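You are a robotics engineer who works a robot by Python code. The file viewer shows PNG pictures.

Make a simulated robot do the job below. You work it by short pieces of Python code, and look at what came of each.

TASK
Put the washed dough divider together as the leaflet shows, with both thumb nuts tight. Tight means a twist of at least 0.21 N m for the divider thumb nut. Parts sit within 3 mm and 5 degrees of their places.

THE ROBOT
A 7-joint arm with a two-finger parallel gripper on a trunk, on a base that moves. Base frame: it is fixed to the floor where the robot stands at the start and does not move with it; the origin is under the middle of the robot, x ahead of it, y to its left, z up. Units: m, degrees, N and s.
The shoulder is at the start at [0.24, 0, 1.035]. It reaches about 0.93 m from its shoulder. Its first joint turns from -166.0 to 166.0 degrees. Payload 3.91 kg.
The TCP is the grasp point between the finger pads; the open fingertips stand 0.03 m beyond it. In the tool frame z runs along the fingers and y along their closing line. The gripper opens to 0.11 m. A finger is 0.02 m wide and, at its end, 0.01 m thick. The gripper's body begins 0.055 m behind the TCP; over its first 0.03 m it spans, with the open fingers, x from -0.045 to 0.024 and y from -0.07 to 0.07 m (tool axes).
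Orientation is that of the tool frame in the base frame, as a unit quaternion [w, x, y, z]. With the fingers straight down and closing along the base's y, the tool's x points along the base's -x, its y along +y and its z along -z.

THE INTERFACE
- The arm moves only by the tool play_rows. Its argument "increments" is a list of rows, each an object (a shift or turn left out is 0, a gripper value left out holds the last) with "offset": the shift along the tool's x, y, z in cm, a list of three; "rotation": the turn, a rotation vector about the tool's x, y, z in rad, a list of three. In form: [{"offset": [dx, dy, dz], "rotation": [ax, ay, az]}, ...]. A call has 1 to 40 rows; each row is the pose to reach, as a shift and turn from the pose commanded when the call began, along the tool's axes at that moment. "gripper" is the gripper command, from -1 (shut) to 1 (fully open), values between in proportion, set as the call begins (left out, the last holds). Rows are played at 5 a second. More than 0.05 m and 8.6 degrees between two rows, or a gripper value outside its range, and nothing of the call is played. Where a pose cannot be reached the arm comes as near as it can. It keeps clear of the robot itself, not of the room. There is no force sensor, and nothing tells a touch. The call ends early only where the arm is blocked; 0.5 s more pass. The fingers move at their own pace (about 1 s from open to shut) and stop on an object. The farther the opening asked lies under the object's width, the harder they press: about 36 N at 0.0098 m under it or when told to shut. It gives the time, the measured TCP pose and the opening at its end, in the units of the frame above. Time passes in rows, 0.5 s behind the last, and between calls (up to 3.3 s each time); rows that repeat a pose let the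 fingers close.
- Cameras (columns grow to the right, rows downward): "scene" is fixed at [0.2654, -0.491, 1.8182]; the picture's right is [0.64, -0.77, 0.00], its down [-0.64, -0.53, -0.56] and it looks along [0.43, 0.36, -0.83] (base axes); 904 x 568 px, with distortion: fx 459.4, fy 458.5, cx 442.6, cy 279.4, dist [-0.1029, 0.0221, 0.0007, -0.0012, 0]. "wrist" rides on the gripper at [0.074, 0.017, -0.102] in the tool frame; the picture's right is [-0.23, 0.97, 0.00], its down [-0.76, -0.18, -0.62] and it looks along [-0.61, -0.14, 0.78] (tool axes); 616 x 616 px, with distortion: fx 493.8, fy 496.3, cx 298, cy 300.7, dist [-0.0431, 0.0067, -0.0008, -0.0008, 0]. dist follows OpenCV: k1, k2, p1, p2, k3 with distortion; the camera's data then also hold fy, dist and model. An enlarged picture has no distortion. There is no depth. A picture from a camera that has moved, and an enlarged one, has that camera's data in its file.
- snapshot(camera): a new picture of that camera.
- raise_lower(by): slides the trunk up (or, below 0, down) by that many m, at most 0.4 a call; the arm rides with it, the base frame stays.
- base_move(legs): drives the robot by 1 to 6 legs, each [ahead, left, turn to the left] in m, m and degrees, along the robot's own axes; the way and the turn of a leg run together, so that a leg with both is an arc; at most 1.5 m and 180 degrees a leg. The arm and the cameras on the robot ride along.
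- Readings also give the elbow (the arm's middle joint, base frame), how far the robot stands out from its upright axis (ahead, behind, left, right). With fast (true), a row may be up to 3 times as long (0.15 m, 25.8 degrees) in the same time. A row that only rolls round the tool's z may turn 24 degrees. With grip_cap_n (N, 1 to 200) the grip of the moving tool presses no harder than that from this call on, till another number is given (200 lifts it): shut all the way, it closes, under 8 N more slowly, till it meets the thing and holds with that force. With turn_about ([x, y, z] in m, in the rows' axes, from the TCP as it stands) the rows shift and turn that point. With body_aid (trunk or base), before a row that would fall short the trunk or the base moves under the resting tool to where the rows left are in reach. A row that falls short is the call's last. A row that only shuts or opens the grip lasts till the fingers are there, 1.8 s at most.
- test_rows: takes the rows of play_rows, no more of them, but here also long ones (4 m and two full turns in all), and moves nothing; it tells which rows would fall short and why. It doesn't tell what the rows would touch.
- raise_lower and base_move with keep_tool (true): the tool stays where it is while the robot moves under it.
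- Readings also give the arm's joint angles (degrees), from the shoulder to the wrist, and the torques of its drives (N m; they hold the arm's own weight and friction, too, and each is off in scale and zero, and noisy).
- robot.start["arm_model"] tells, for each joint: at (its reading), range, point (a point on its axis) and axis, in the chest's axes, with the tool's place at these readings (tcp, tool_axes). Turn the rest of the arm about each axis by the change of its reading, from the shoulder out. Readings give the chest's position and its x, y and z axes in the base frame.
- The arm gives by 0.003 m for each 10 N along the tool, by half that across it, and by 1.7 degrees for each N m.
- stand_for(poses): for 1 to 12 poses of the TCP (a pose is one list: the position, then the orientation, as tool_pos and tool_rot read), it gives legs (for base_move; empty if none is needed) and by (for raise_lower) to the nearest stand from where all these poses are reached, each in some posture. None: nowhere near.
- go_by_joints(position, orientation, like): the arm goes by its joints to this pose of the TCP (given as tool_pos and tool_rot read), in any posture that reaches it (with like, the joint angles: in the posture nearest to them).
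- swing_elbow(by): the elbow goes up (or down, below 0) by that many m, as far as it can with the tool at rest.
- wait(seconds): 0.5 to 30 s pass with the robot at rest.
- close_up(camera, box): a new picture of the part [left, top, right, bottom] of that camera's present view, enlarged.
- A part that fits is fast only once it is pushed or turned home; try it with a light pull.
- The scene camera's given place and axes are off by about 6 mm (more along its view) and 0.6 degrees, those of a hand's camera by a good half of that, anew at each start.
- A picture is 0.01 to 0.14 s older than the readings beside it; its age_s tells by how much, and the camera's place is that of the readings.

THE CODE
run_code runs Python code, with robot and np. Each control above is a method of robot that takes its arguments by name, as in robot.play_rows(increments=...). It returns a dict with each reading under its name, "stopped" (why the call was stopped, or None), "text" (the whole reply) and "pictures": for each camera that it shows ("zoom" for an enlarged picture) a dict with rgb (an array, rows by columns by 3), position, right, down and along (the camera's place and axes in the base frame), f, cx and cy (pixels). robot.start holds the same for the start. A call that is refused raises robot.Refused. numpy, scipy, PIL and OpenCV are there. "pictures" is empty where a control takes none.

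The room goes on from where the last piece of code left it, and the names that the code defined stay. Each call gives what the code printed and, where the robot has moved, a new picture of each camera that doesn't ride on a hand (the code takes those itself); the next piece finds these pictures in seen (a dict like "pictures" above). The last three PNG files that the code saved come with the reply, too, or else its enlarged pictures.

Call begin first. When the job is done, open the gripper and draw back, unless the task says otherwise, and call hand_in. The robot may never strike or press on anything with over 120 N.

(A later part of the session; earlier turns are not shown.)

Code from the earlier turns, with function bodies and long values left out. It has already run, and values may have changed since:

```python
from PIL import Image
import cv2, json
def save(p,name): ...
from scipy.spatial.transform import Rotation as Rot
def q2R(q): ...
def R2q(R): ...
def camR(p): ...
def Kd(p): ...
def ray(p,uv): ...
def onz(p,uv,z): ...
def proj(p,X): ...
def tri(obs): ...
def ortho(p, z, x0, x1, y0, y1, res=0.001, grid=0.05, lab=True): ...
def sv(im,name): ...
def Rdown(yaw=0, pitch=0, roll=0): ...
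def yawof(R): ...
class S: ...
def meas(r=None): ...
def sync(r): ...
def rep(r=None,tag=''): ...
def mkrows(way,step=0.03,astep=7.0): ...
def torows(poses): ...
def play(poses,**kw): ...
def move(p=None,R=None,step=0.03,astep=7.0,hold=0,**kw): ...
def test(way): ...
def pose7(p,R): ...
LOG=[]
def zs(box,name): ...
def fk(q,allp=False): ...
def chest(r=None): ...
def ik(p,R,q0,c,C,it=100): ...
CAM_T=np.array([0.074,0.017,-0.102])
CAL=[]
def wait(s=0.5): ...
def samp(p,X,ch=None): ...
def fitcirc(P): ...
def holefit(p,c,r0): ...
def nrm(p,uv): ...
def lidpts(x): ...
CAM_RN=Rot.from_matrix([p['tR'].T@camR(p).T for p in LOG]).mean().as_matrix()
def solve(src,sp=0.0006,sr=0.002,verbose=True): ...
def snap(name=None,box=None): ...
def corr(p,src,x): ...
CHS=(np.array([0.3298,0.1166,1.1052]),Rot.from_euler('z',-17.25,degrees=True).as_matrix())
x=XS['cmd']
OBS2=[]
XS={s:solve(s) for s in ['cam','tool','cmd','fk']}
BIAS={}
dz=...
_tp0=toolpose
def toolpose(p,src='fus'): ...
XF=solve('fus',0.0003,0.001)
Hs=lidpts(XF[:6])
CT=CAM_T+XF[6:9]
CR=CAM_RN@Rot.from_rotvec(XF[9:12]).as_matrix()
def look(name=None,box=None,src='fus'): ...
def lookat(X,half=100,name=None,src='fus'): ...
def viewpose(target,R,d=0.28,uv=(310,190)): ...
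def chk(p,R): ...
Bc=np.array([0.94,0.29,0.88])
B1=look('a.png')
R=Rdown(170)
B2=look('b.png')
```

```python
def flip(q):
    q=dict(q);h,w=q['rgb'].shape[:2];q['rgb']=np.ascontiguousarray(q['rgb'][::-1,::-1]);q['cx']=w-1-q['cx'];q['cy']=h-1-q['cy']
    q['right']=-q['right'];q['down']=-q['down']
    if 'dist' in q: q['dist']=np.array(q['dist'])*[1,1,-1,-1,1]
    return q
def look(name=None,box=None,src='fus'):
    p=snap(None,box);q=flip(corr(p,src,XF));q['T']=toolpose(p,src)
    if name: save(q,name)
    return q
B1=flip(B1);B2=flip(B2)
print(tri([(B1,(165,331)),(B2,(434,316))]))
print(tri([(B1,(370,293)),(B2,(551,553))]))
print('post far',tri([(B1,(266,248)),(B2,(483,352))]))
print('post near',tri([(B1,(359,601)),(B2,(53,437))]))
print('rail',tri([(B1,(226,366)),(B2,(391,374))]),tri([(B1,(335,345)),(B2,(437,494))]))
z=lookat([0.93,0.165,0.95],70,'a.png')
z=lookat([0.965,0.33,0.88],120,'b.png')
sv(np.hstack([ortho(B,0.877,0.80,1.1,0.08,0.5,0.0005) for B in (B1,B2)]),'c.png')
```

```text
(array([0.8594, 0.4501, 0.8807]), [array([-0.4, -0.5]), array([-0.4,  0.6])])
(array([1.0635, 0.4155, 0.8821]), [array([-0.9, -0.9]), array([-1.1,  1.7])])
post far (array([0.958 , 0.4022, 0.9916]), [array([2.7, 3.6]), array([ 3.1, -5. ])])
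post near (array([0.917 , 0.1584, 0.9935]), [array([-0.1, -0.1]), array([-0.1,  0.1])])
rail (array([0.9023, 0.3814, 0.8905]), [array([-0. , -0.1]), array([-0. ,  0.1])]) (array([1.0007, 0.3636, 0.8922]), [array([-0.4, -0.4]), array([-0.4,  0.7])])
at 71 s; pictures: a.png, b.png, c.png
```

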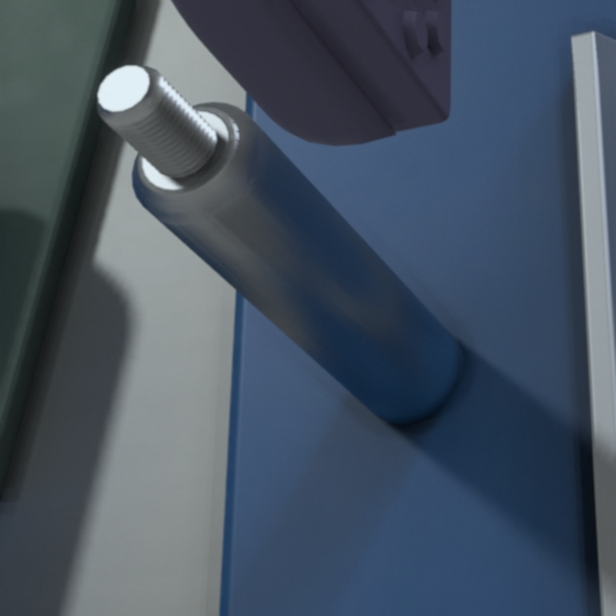

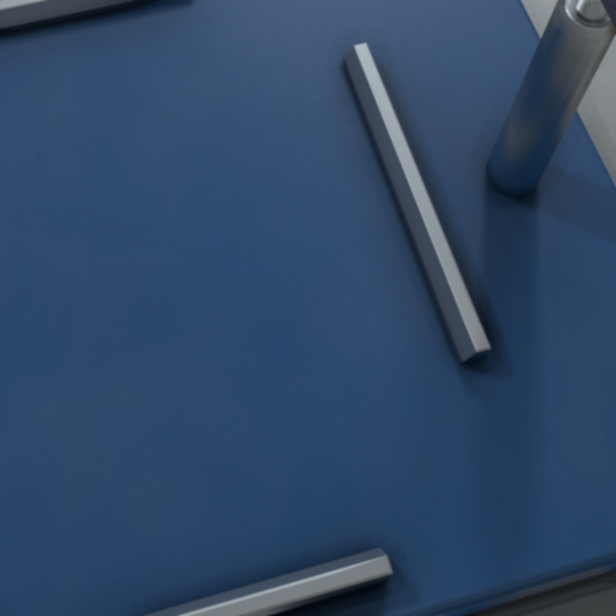

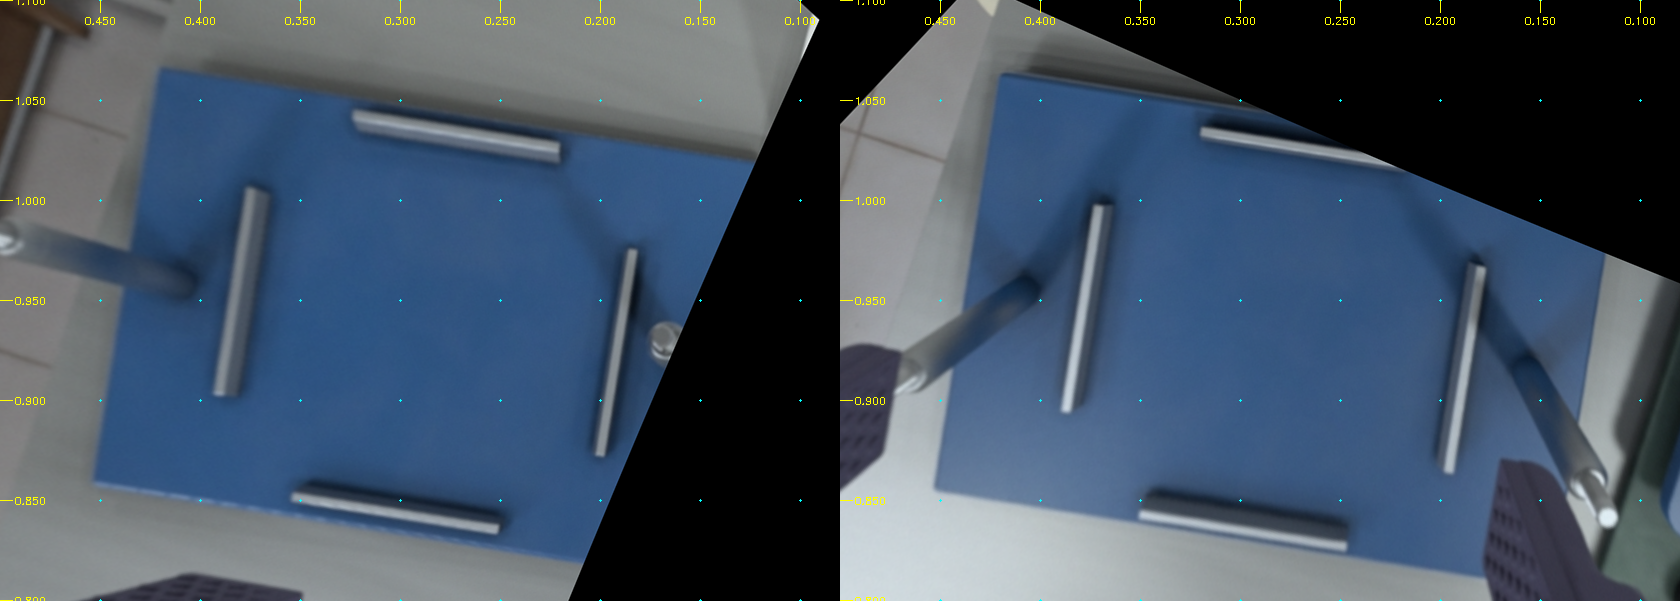

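```python
PN=np.array([0.917,0.158,0.9935]);PF=np.array([0.958,0.405,0.9935])
PV={'N':[],'F':[]};RV=[]
def vw(X,yaw,d=0.22,uv=(310,200),pitch=0,roll=0):
    R=Rdown(yaw,pitch,roll);move(viewpose(X,R,d,uv),R);wait()
for k,X,y in [('F',PF,170),('F',PF,260),('F',PF,80),('F',PF,10),('N',PN,0),('N',PN,80),('N',PN,170),('N',PN,260)]:
    vw(X,y,0.22); PV[k].append(lookat(X+[0,0,-0.008],50)); RV.append(look()); rep()
def tile(ims,n,sz=None,name='a.png'):
    ims=[i['rgb'] if isinstance(i,dict) else i for i in ims]
    if sz: ims=[cv2.resize(i,(sz,sz),interpolation=cv2.INTER_AREA) for i in ims]
    while len(ims)%n: ims.append(np.zeros_like(ims[0]))
    sv(np.vstack([np.hstack(ims[i:i+n]) for i in range(0,len(ims),n)]),name)
tile(PV['F']+PV['N'],4,308)
```

```text
t=72.4 pos [0.9773 0.4003 1.088 ] err_mm [-0.6  0.  -0.1] rerr [-0.01 -0.11  0.02] yaw 170.0 w 0.1103 q [-77.6, 107.6, 87.4, 58.9, 76.0, 101.1, 9.8] stopped None
 t=75.9 pos [0.9622 0.4245 1.089 ] err_mm [-0.5 -0.4  0.9] rerr [-0.   -0.    0.02] yaw -100.0 w 0.1103 q [-80.3, 110.8, 93.0, 58.9, 70.5, 98.1, -76.7] stopped None
 t=82.3 pos [0.9518 0.3846 1.0882] err_mm [-1.5 -0.5  0.1] rerr [ 0.06 -0.25 -0.07] yaw 79.9 w 0.1103 q [-82.5, 104.9, 80.9, 68.9, 79.1, 103.4, 94.0] stopped None
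 t=85.2 pos [0.9355 0.402  1.0889] err_mm [-2.2 -0.6  0.8] rerr [ 0.02 -0.23  0.1 ] yaw 10.1 w 0.1103 q [-85.1, 102.8, 77.7, 70.4, 81.8, 105.4, 165.1] stopped None
 t=87.9 pos [0.8958 0.1596 1.0873] err_mm [-0.8  0.4 -0.8] rerr [ 0.   -0.34 -0.  ] yaw -0.0 w 0.1103 q [-79.6, 106.7, 75.5, 101.4, 70.6, 100.0, 137.1] stopped None
 t=91.2 pos [0.9121 0.1373 1.0882] err_mm [-0.2 -0.8  0.1] rerr [ 0.32 -0.03 -0.14] yaw 79.9 w 0.1103 q [-76.0, 111.4, 79.9, 98.3, 67.5, 96.5, 57.6] stopped None
 t=94.7 pos [0.9353 0.1532 1.0884] err_mm [-1.6 -0.1  0.3] rerr [-0.1   0.12  0.13] yaw 170.1 w 0.1103 q [-74.3, 111.3, 82.1, 92.6, 68.2, 96.4, -28.4] stopped None
 t=98.1 pos [0.9212 0.1778 1.0895] err_mm [-0.5 -0.1  1.4] rerr [ 0.06 -0.25 -0.23] yaw -100.2 w 0.1103 q [-78.9, 111.7, 81.3, 95.3, 67.7, 95.9, -116.3] stopped None
at 98 s; pictures: scene, a.png
```

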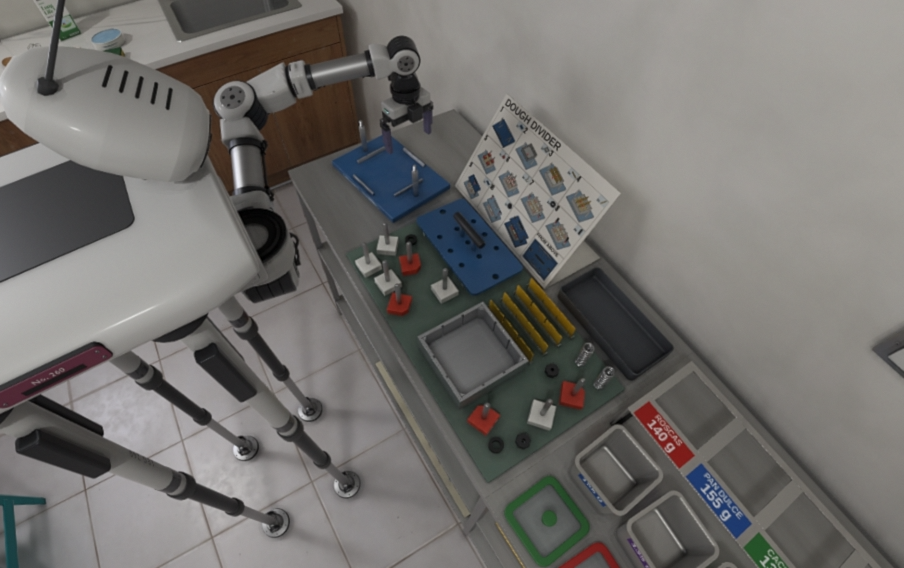

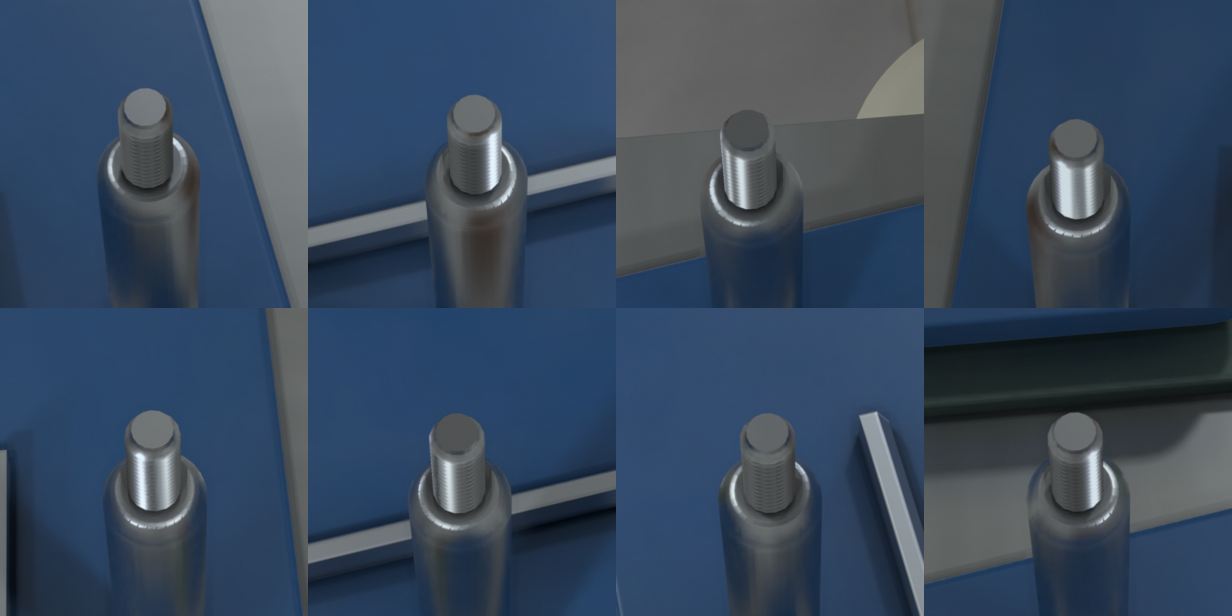

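```python
tp_={'F':[(145.5,107),(474-308,114),(746-616,130.5),(1075.5-924,139)],'N':[(152,430-308),(456.5-308,433-308),(767.5-616,432.5-308),(1075-924,431.5-308)]}
sh_={'F':[(148,167),(476-308,174),(750-616,189),(1078-924,198)],'N':[(155,490-308),(460-308,492-308),(770-616,492-308),(1078-924,491-308)]}
POST={}
for k in 'FN':
    X,e=tri([(p,np.array(uv)*2+0.5) for p,uv in zip(PV[k],tp_[k])]);POST[k]=X;print(k,X,e)
    print('  shoulder',tri([(p,np.array(uv)*2+0.5) for p,uv in zip(PV[k],sh_[k])])[0])
d=POST['F']-POST['N'];print(np.linalg.norm(d),np.degrees(np.arctan2(d[1],d[0])))
AC=(POST['F']+POST['N'])/2;AY=np.degrees(np.arctan2(d[1],d[0]))-90
def Rz(a): return Rot.from_euler('z',a,degrees=True).as_matrix()
def A(a,b,z): 
    v=Rz(AY)@np.array([a,b,0.]);return np.array([AC[0]+v[0],AC[1]+v[1],z])
def toA(X):
    v=Rz(-AY)@(np.array(X)-[AC[0],AC[1],0]);return v
print(AC,AY)
def orthoL(p,z,c,yaw,hx,hy,res=0.00025,grid=0.01,marks=True):
    # local ortho picture: up = heading yaw, left = +90; labels in mm from c
    q=dict(p);Rm=Rz(-yaw);q['position']=Rm@(p['position']-np.array([c[0],c[1],0]))
    for k in('right','down','along'): q[k]=Rm@p[k]
    im=ortho(q,z,-hx,hx,-hy,hy,res,grid=0)
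    if grid:
        for gx in np.arange(np.ceil(-hx/grid)*grid,hx,grid):
            r_=int(round((hx-gx)/res));cv2.putText(im,'%d'%round(gx*1000),(2,r_+4),cv2.FONT_HERSHEY_SIMPLEX,0.35,(255,255,0),1)
            for gy in np.arange(np.ceil(-hy/grid)*grid,hy,grid):
                c_=int(round((hy-gy)/res))
                if r_<im.shape[0] and c_<im.shape[1]: im[r_,c_]=(0,255,255)
        for gy in np.arange(np.ceil(-hy/grid)*grid,hy,grid):
            c_=int(round((hy-gy)/res));cv2.putText(im,'%d'%round(gy*1000),(c_-8,12),cv2.FONT_HERSHEY_SIMPLEX,0.35,(255,255,0),1)
    return im
vw(A(0,0,0.885),AY+270,0.36,(310,190));RV.append(look());z1=look(None,[120,10,500,390])
vw(A(0,0,0.885),AY+180,0.36,(310,190));RV.append(look());z2=look(None,[120,10,500,390])
sv(np.hstack([orthoL(z,0.891,AC,AY,0.11,0.11,0.00025,0.02) for z in(z1,z2)]),'a.png')
```

```text
F [0.9557 0.4051 0.9944] [array([-2. , -1.7]), array([-1. , -0.3]), array([ 4.1, -1.4]), array([-2.1,  3.5])]
  shoulder [0.9558 0.4051 0.9749]
N [0.9172 0.158  0.9942] [array([-2.5,  4.1]), array([ 4. , -1.2]), array([-0.7, -0.6]), array([-0.5, -2.4])]
  shoulder [0.9172 0.158  0.9747]
0.2500987127942104 81.13606639316137
[0.9365 0.2816 0.9943] -8.863933606838629
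at 104 s; pictures: scene, a.png
```

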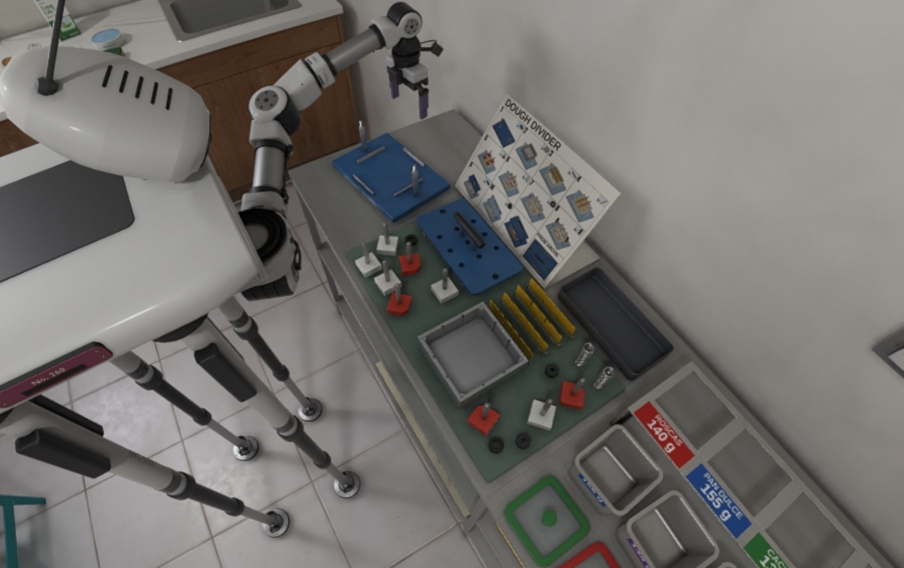

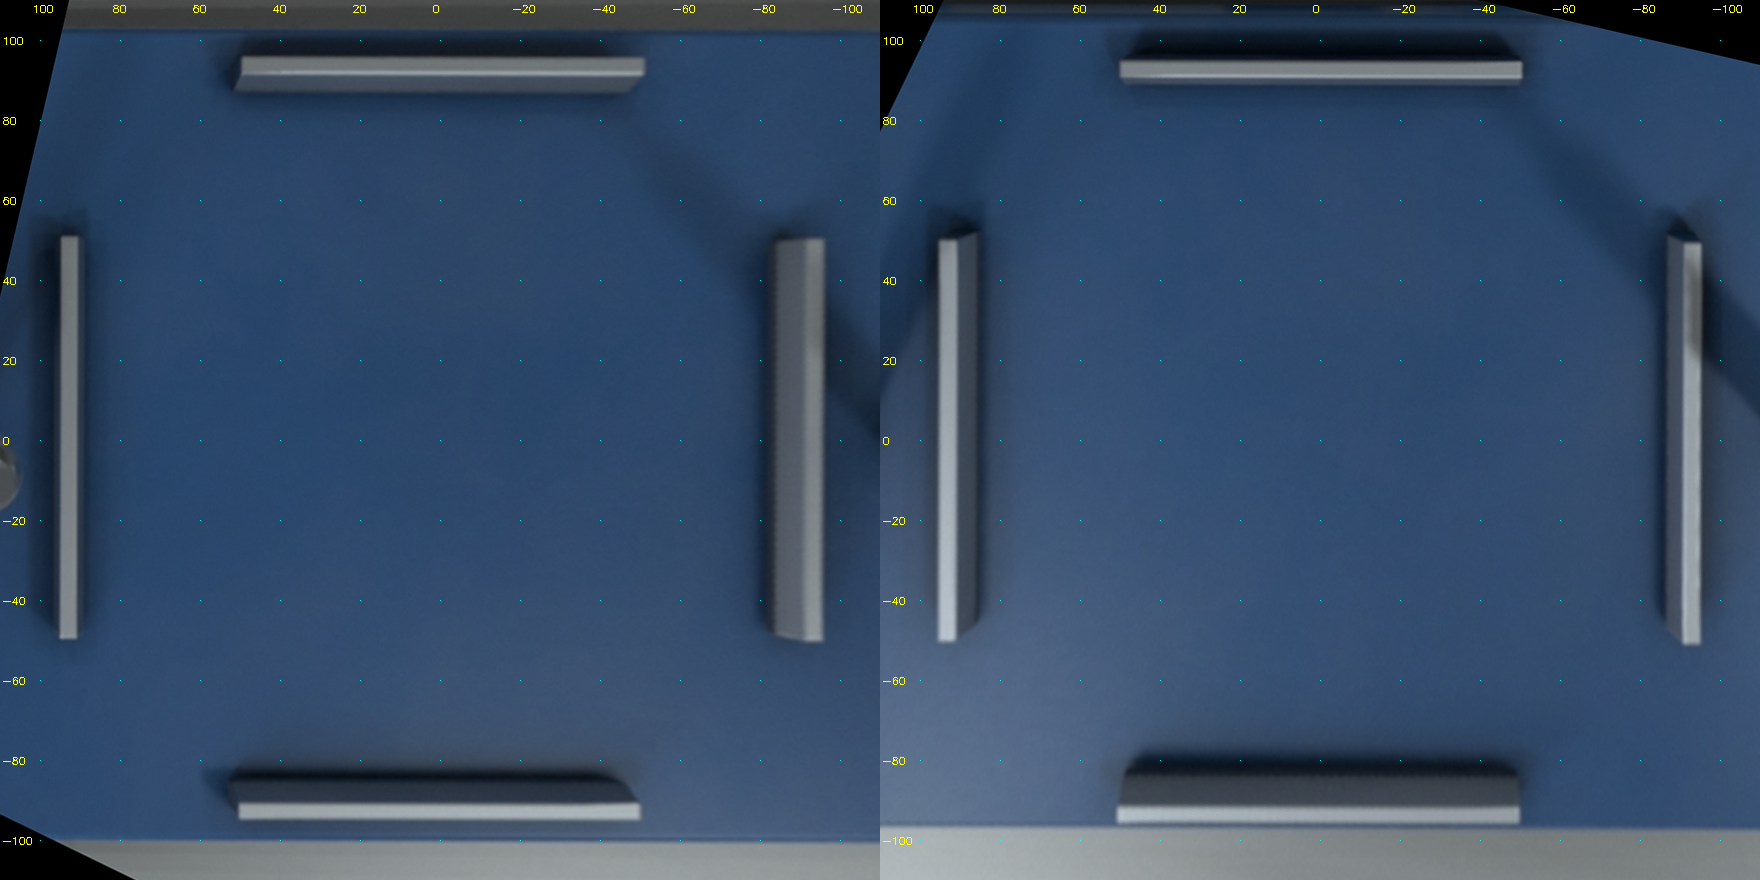

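```python
Pc=np.array([0.635,-0.265,0.90])
move([0.85,0.05,1.15],Rdown(100))
PA=[]
for y in (70,-20,160):
    R=Rdown(y);p_=viewpose(Pc,R,0.33,(310,190));print(chk(p_,R))
    move(p_,R);wait();rep();PA.append(look(None,[110,0,510,400]))
tile(PA,3)
```

```text
(array([ -8., 109.,  74., 106.,  67.,  99., -10.]), np.float64(0.0))
 t=110.6 pos [ 0.6056 -0.3234  1.0949] err_mm [ 0.6 -1.4 -0.6] rerr [0.09 0.07 0.05] yaw 70.0 w 0.1103 q [-9.3, 113.8, 77.7, 106.2, 63.5, 94.4, -7.7] stopped None
(array([-20., 109.,  67., 123.,  61.,  98.,  74.]), np.float64(0.0))
 t=114.2 pos [ 0.5768 -0.2365  1.0957] err_mm [-1.2 -1.5  0.2] rerr [-0.11  0.02 -0.15] yaw -20.1 w 0.1103 q [-17.9, 105.0, 65.2, 123.0, 63.5, 101.4, 71.8] stopped None
(array([ -2.,  85.,  55.,  93.,  80., 115., 172.]), np.float64(0.5101))
 t=118.4 pos [ 0.6353 -0.2666  1.0957] err_mm [-56.7  28.4   0.2] rerr [-0.07 -0.37 85.09] yaw -114.9 w 0.1103 q [-11.9, 92.9, 61.4, 113.0, 75.0, 115.1, 172.6] stopped None
at 118 s; pictures: scene, a.png
```

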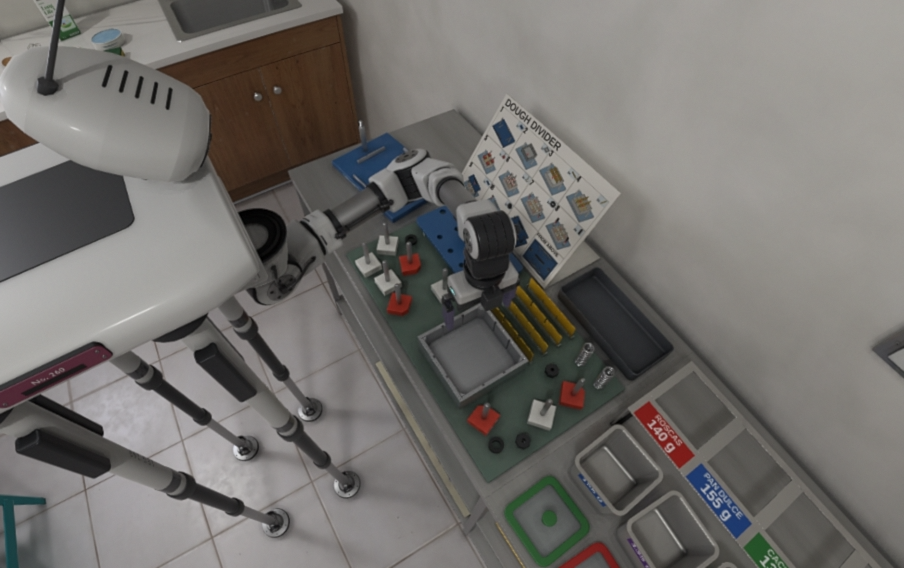

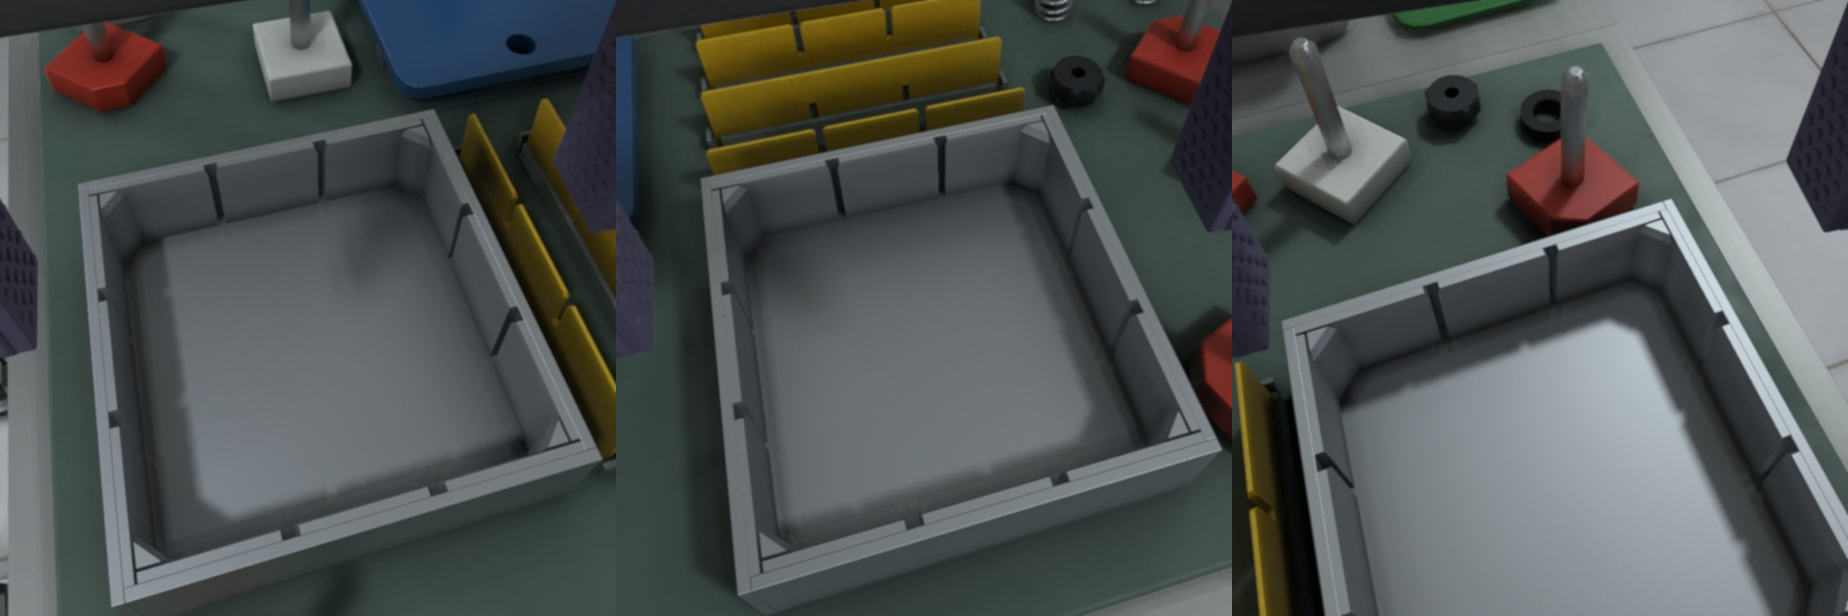

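```python
print(S.last['text'])
def tool(src='load'):
    p={'tp':meas()[0],'tR':meas()[1],'q':S.last['joint angles'],'cmd':(S.p,S.R),'chest':chest()}
    P={s:_tp0(p,s) for s in ['tool','fk']}
    a=P['tool'][0]-BIAS['tool'][0];b=P['fk'][0]-BIAS['fk'][0]+[0,0,p['chest'][0][2]-CHS[0][2]]
    t=0.25*a+0.75*b;t[2]=0.5*(a[2]+b[2])
    return t,Rot.from_matrix([P['tool'][1],P['fk'][1]]).mean().as_matrix()
TRK=[]
def sync(r):
    S.last=r; S.p,S.R=tool(); TRK.clear()
def track():
    t,R=tool();TRK.append((S.p.copy(),S.R.copy(),t,R))
def recal(n=12):
    T=TRK[-n:]
    E=Rot.from_matrix([t[3]@t[1].T for t in T]).mean().as_matrix()
    d=np.mean([t[2]-E@t[0] for t in T],0)
    newp=E@S.p+d;print('recal n',len(T),np.round((newp-S.p)*1000,2),np.round(np.degrees(Rot.from_matrix(E).as_rotvec()),2))
    S.p=newp;S.R=E@S.R
    TRK[:]=[(E@t[0]+d,E@t[1],t[2],t[3]) for t in TRK]
def rep(r=None,tag=''):
    r=S.last; p,R=tool()
    print(tag,'t=%.0f'%r['time_s'],p,'err',np.round((p-S.p)*1000,1),'rerr',np.round(np.degrees(Rot.from_matrix(R@S.R.T).as_rotvec()),2),'yaw %.1f'%yawof(R),'w',r['width'],'q',[int(round(a)) for a in r['joint angles']],r['stopped'] or '')
def play(poses,**kw):
    i=0
    while i<len(poses):
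        ch=[]
        for q in poses[i:i+40]:
            if ch and np.linalg.norm(Rot.from_matrix(S.R.T@q[1]).as_rotvec())>2.9: break
            ch.append(q)
        i+=len(ch)
        r=robot.play_rows(increments=torows(ch),**kw); S.last=r
        S.p,S.R=ch[-1]
        if r['stopped'] or 'short' in r['text'].lower() or not r['text'].startswith('time_s'):
            print('STOPPED',r['text']); rep(); sync(r); raise RuntimeError('stopped: '+str(r['stopped']))
    return r
def go(p,yaw,pitch=0,roll=0,step=0.035,astep=8.0,**kw):
    # yaw is unwrapped (about -20..300 is the usable span); turns the matching way round
    y0=yawof(S.R);q=S.last['joint angles']
    est=AQ7(S.p)-q[6]; y0+=360*np.round((est-y0)/360)
    p=np.array(p,float);R=Rdown(yaw,pitch,roll)
    T0=Rot.from_matrix(Rdown(y0).T@S.R).as_rotvec();T1=Rot.from_matrix(Rdown(yaw).T@R).as_rotvec()
    n=max(1,int(np.ceil(max(np.linalg.norm(p-S.p)/step,(abs(yaw-y0)+np.degrees(np.linalg.norm(T1-T0)))/astep))))
    poses=[(S.p+(p-S.p)*t,Rdown(y0+(yaw-y0)*t)@Rot.from_rotvec(T0+(T1-T0)*t).as_matrix()) for t in np.arange(1,n+1)/n]
    assert abs(AQ7(p)-yaw)<168,('joint 7',AQ7(p)-yaw)
    return play(poses,**kw)
def AQ7(p):
    # about yaw+q7 at this place
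    c,C=chest();sh=c+C@np.array([0.1,0,0]);d=np.array(p)[:2]-sh[:2];r=min(np.linalg.norm(d),0.72)
    return 173+np.degrees(np.arctan2(d[1],d[0]))-np.degrees(np.arccos(r/0.724))
for p in LOG[15::9]: print(round(AQ7(p['cmd'][0])),round(yawof(p['tR'])+p['q'][6])%360,end=' | ')
sync(S.last)
```

```text
time_s: 118.4
tool_pos: [0.6353, -0.2666, 1.0957]
tool_rot: [0.0, 0.843, 0.538, 0.003]
width: 0.1103
joint angles: [-11.9, 92.9, 61.4, 113.0, 75.0, 115.1, 172.6]
joint torques: [-0.69, 12.96, -8.46, -0.8, -0.15, 0.01, -0.08]
elbow: [0.779, 0.0201, 1.1398]
trunk travel left (down, up): [-0.619, 0.063]
robot x, y, heading: [0.1964, 0.158, -17.2]
stands out: [0.66, 0.34, 0.34, 0.34]
chest position: [0.3294, 0.1161, 1.1063]
chest axes: [[0.9553, -0.2958, 0.0], [0.2958, 0.9553, 0.0], [0.0, 0.0, 1.0]]
104 111 | 103 112 | 95 100 | 108 120 | 104 106 | 157 165 | 133 137 | 165 172 |
at 118 s; pictures: none, as the robot has not moved
```

```python
_AQ=AQ7
def AQ7(p): return _AQ(p)+7
def vw(X,yaw,d=0.22,uv=(310,200),pitch=0,roll=0):
    R=Rdown(yaw,pitch,roll);go(viewpose(X,R,d,uv),yaw,pitch,roll);wait();track()
vw(Pc,70,0.33,(310,190));rep()
vw(Pc,160,0.33,(310,190));rep();recal()
PA[2]=look(None,[110,0,510,400],'load')
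print(tri([(PA[0],(79,185)),(PA[1],(738-616,593))]),tri([(PA[0],(434,111)),(PA[1],(701-616,179))]),tri([(PA[0],(601,458)),(PA[1],(1054-616,107))]),tri([(PA[0],(112,605)),(PA[1],(1221-616,449))]))
save(PA[2],'a.png')
```

```text
t=124 [ 0.6043 -0.3215  1.0948] err [-0.7  0.6 -0.7] rerr [-0.09  0.15 -0.09] yaw 69.9 w 0.1103 q [-9, 112, 76, 107, 65, 96, -9] 
 t=128 [ 0.692  -0.2939  1.0938] err [-0.   1.1 -1.7] rerr [-0.25  0.03 -0.08] yaw 159.9 w 0.1103 q [-18, 112, 78, 103, 66, 96, -86] 
recal n 2 [-0.34  0.78 -1.32] [-0.17  0.09 -0.08]
(array([ 0.5787, -0.1579,  0.9172]), [array([ 0.7, -0.7]), array([0.9, 1. ])]) (array([ 0.7444, -0.2118,  0.9164]), [array([ 0.2, -0.4]), array([0.3, 0.4])]) (array([ 0.6892, -0.3768,  0.9177]), [array([-0.9,  1.3]), array([-0.8, -0.8])]) (array([ 0.5246, -0.3228,  0.918 ]), [array([ 0.1, -0.1]), array([0.1, 0. ])])
at 128 s; pictures: scene, a.png
```

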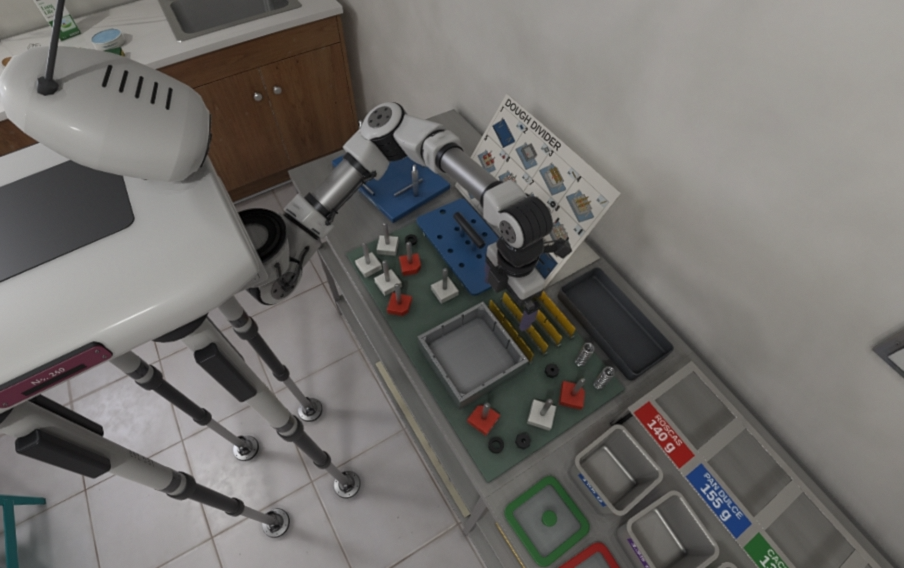

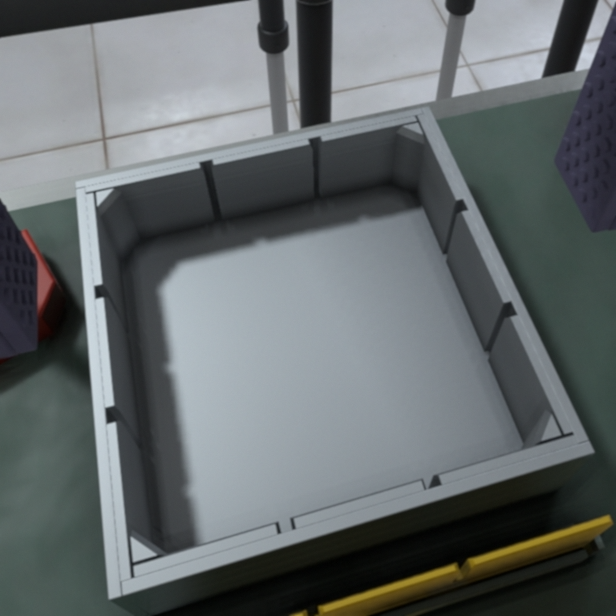

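```python
def rigid2(Pm,Pw):
    Pm=np.array(Pm)[:,:2];Pw=np.array(Pw)[:,:2];a=Pm-Pm.mean(0);b=Pw-Pw.mean(0)
    th=np.arctan2((a[:,0]*b[:,1]-a[:,1]*b[:,0]).sum(),(a*b).sum());R=Rz(np.degrees(th))[:2,:2]
    return Pw.mean(0)-R@Pm.mean(0),np.degrees(th)
cs=[tri(o) for o in [[(PA[0],(79,185)),(PA[1],(122,593)),(PA[2],(428,106))],[(PA[0],(434,111)),(PA[1],(85,179)),(PA[2],(594,452))],[(PA[0],(601,458)),(PA[1],(438,107)),(PA[2],(108,598))],[(PA[0],(112,605)),(PA[1],(605,449)),(PA[2],(76,182))]]]
print(cs)
Cn=np.array([c[0] for c in cs]);pc,py=rigid2([[-1,1],[1,1],[1,-1],[-1,-1]],Cn);print(pc,py,Cn[:,2].mean(),np.linalg.norm(Cn-np.roll(Cn,1,0),axis=1))
PANZ=Cn[:,2].mean()
sv(np.hstack([orthoL(z,PANZ,pc,py,0.1,0.1,0.00025,0.02) for z in PA[1:]]),'a.png')
z=lookat(np.r_[pc,PANZ-0.02]+Rz(py)@[-0.08,0.05,0],55,'b.png')
print('mat z',tri([(PA[0],(131,616)),(PA[1],(150,616))]))
```

```text
[(array([ 0.5788, -0.1578,  0.9169]), [array([ 0.9, -0.6]), array([0.6, 1.2]), array([-0.1, -0.1])]), (array([ 0.744 , -0.2117,  0.9169]), [array([-0.3, -0.8]), array([0.3, 0.3]), array([-0.5,  0.8])]), (array([ 0.6896, -0.3768,  0.917 ]), [array([-0.6,  1. ]), array([-1.6, -0.4]), array([-1.5, -0. ])]), (array([ 0.5248, -0.3228,  0.9165]), [array([1.6, 0.2]), array([-1.6,  0.9]), array([-1.2, -1. ])])]
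[ 0.6343 -0.2673] -18.13748674265928 0.9168426415977489 [0.1736 0.1738 0.1738 0.1734]
mat z (array([ 0.5477, -0.238 ,  0.8746]), [array([ -24.3, -218.7]), array([222.1, -59. ])])
at 128 s; pictures: a.png, b.png
```

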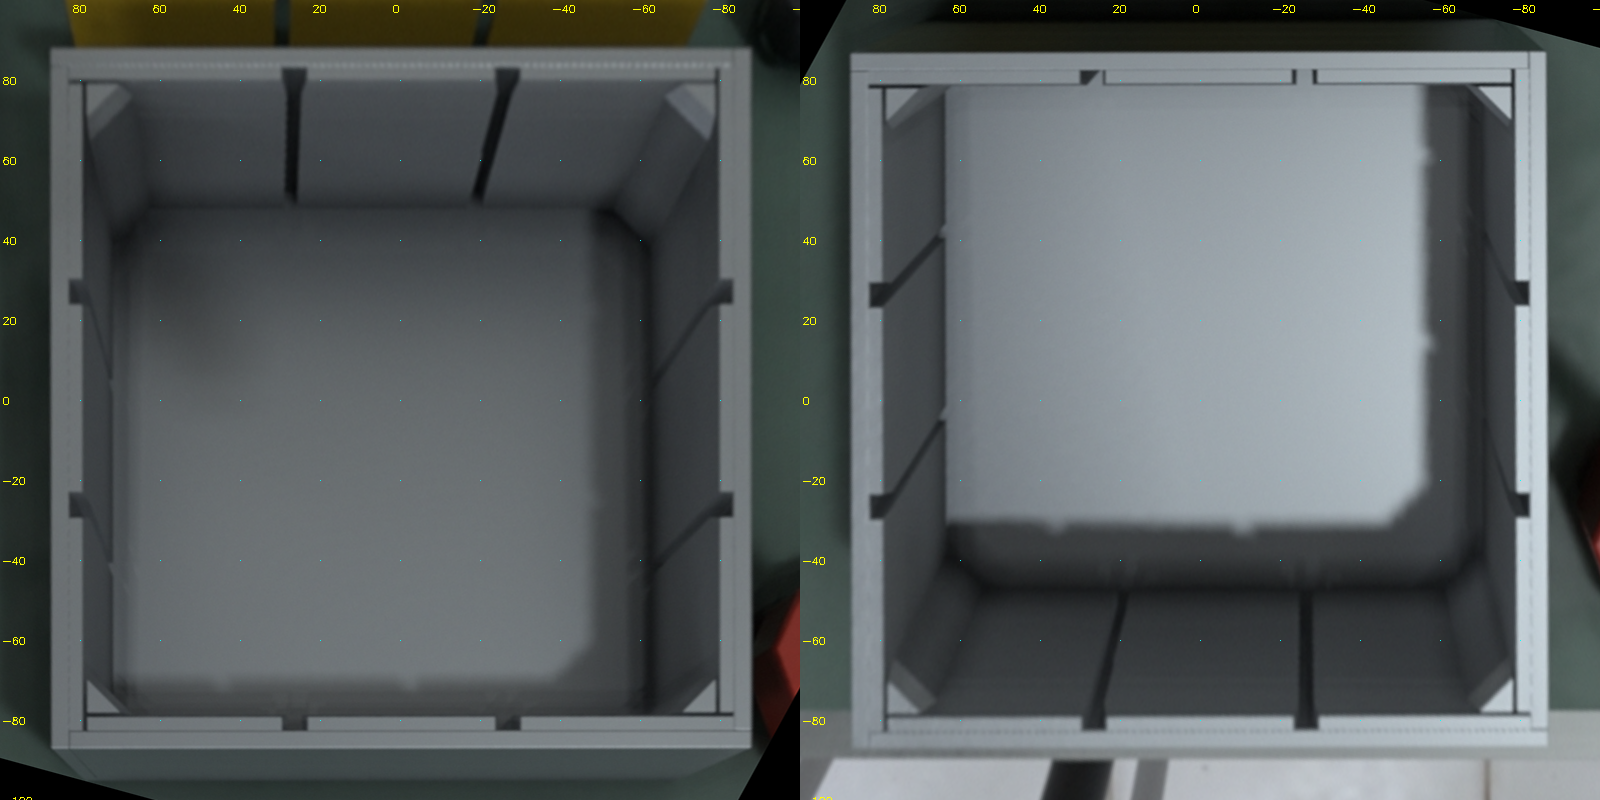

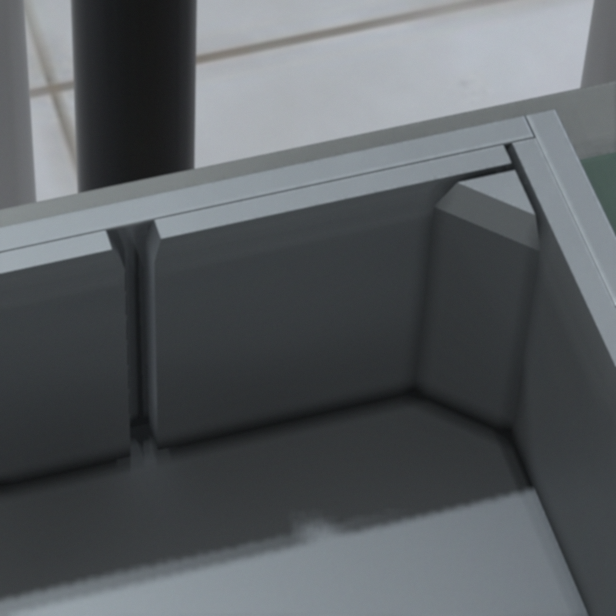

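```python
def gw(w): return float(np.clip(2*w/0.11-1,-1,1))
def grip(w,n=5,cap=None):
    kw={} if cap is None else {'grip_cap_n':cap}
    r=robot.play_rows(increments=[{}]*n if False else [{'offset':[0,0,0]}]*n,gripper=gw(w),**kw);S.last=r;return r['width']
def intool(p):
    # the same picture with the camera given in the tool frame
    q=dict(p);t,R=p['T'];q['position']=R.T@(p['position']-t)
    for k in('right','down','along'): q[k]=R.T@p[k]
    return q
def onplane(p,uv,n,d):
    v=ray(p,uv);o=np.array(p['position']);n=np.array(n,float)
    return o+v*(d-o@n)/(v@n) if v.ndim==1 else o+v*((d-o@n)/(v@n))[:,None]
def draw(p,lines,col=(255,0,255),im=None):
    im=p['rgb'].copy() if im is None else im
    for L in lines:
        L=np.array(L,float)
        if L.ndim==1: 
            u=proj(p,L);cv2.drawMarker(im,(int(round(u[0])),int(round(u[1]))),col,cv2.MARKER_CROSS,9,1);continue
        pts=np.vstack([np.linspace(L[i],L[i+1],6) for i in range(len(L)-1)])
        uv=proj(p,pts);cv2.polylines(im,[np.round(uv*16).astype(np.int32)],False,col,1,cv2.LINE_AA,4)
    return im
go([0.66,-0.29,1.10],120);wait();track()
FG=[]
for w in (0.06,0.025,0.0):
    wd=grip(w,7);print(wd);z=intool(look(None,[170,150,470,450]))
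    L=[[[-0.01,s*wd/2,-0.02],[-0.01,s*wd/2,0.03],[0.01,s*wd/2,0.03],[0.01,s*wd/2,-0.02]] for s in(-1,1)]
    FG.append((z,wd,draw(z,L)))
tile([f[2] for f in FG],3)
```

```text
0.0605
0.0255
0.0001
at 136 s; pictures: scene, a.png
```

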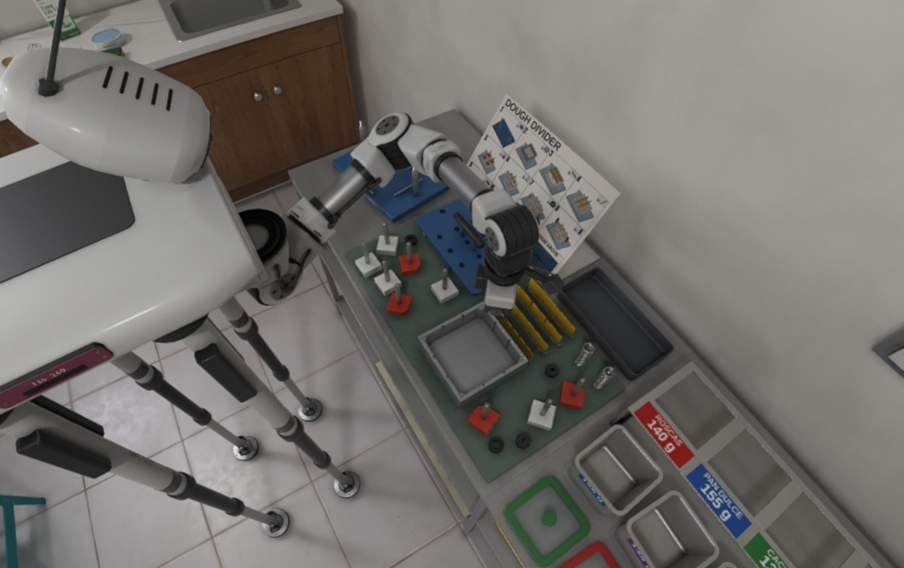

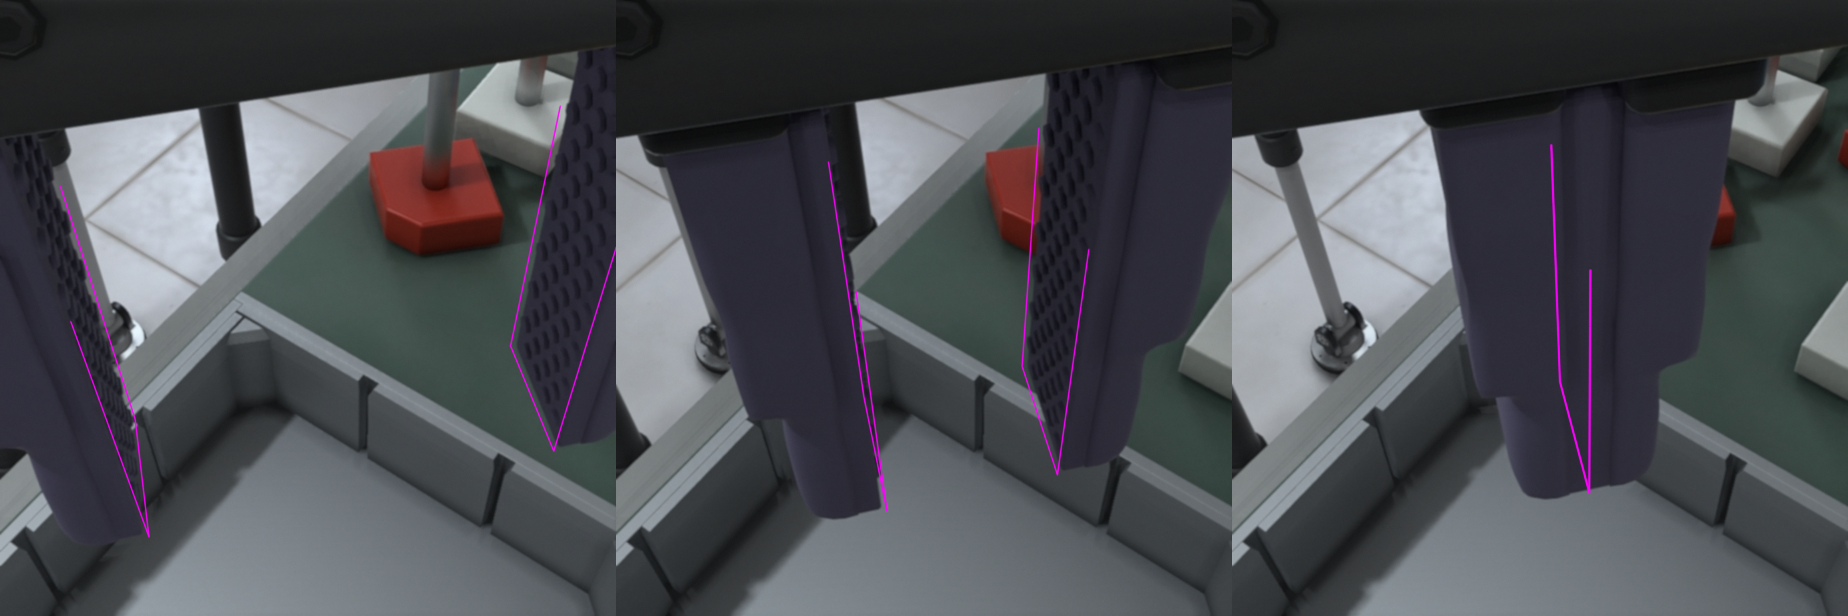

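```python
def Lp(c,yaw,a,b,z):
    v=Rz(yaw)@np.array([a,b,0.]);return np.array([c[0]+v[0],c[1]+v[1],z])
n=Rz(py)@[1,0,0.]
e=Lp(pc,py,-0.0947,0,PANZ);print('pan bottom',onplane(PA[1],proj(PA[1],e),n,n[:2]@pc-0.087))
e=Lp(pc,py,0.048,0,PANZ);print('pan floor',onplane(PA[1],proj(PA[1],e),n,n[:2]@pc+0.0785))
grip(0.04)
g=Lp(pc,py,-0.083,0,0.912)
go(g+[0,0,0.10],py+90);wait();track();rep()
go(g+[0,0,0.045],py+90);wait();track();rep();recal()
go(g+[0,0,0.045],py+90);wait();rep()
look('a.png')
print(S.last['joint torques'])
```

```text
pan bottom [ 0.5499 -0.2454  0.8698]
pan floor [ 0.7073 -0.2967  0.8715]
 t=140 [ 0.5556 -0.2424  1.0125] err [ 0.2 -0.9  0.5] rerr [-0.29 -0.23  0.31] yaw 72.2 w 0.0401 q [-15, 98, 74, 130, 74, 97, -26] 
 t=142 [ 0.5548 -0.2428  0.958 ] err [-0.6 -1.3  1. ] rerr [-0.26 -0.19  0.27] yaw 72.1 w 0.0401 q [-15, 95, 82, 132, 81, 93, -27] 
recal n 5 [ 0.05 -1.11  0.25] [-0.19 -0.1   0.18]
 t=143 [ 0.5552 -0.2413  0.9583] err [-0.2  0.1  1.3] rerr [ 0.09  0.04 -0.19] yaw 71.7 w 0.0401 q [-15, 95, 82, 132, 81, 93, -26] 
[-0.7, 11.61, -8.14, -0.17, -0.06, -0.05, -0.02]
at 143 s; pictures: scene, a.png
```

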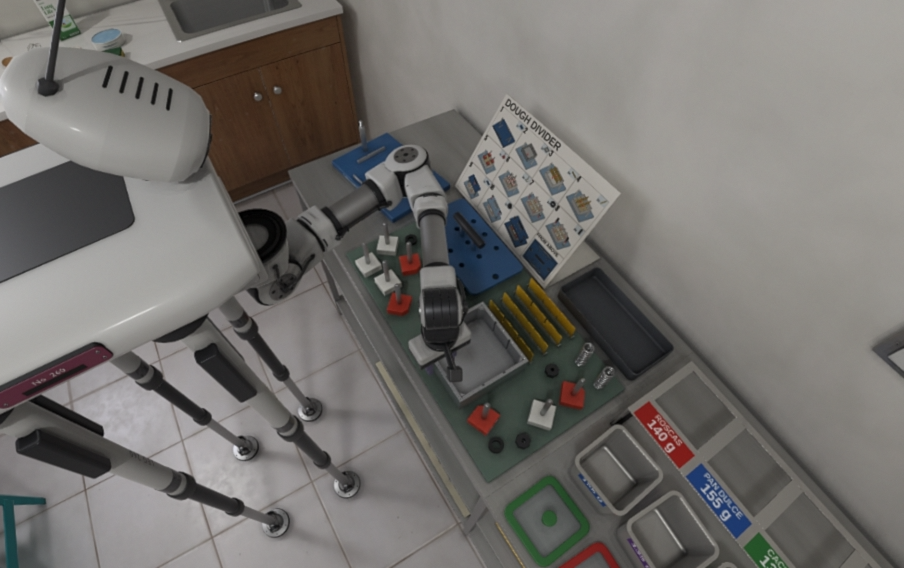

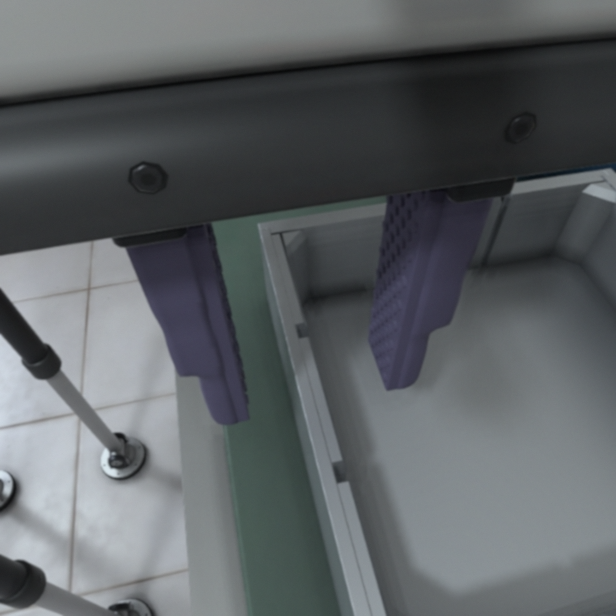

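```python
def panlines(c,yaw,z):
    sq=lambda h:[Lp(c,yaw,a*h,b*h,z) for a,b in[(1,1),(1,-1),(-1,-1),(-1,1),(1,1)]]
    return [sq(0.0868),sq(0.079)]
go(g,py+90,step=0.015);wait();track();rep()
print(grip(0,8));rep();print(S.last['joint torques'])
p1=look(None,None,'load')
go(g+[0,0,0.03],py+90,step=0.008);wait(1);rep();print(S.last['joint torques'])
p2=look(None,None,'load')
T1=p1['T'];T2=p2['T']
L1=panlines(pc,py,PANZ);L2=[[T2[0]+T2[1]@T1[1].T@(x-T1[0]) for x in l] for l in L1]
tile([draw(p1,L1),draw(p2,L2)],2)
```

```text
t=144 [ 0.5555 -0.2417  0.9124] err [ 0.1 -0.3  0.4] rerr [ 0.05  0.07 -0.11] yaw 71.8 w 0.0401 q [-15, 91, 89, 132, 88, 90, -26] 
0.0091
 t=147 [ 0.5556 -0.2417  0.9126] err [ 0.2 -0.2  0.6] rerr [0.06 0.01 0.04] yaw 71.9 w 0.0091 q [-15, 91, 89, 133, 88, 90, -27] 
[-0.36, 11.04, -7.77, 0.85, -0.19, -0.16, 0.12]
 t=149 [ 0.5546 -0.241   0.9427] err [-0.8  0.5  0.7] rerr [ 0.16  0.12 -0.23] yaw 71.6 w 0.0091 q [-15, 93, 84, 132, 83, 92, -26] 
[-0.83, 12.92, -11.54, -0.51, 0.64, 0.34, -0.03]
at 149 s; pictures: scene, a.png
```

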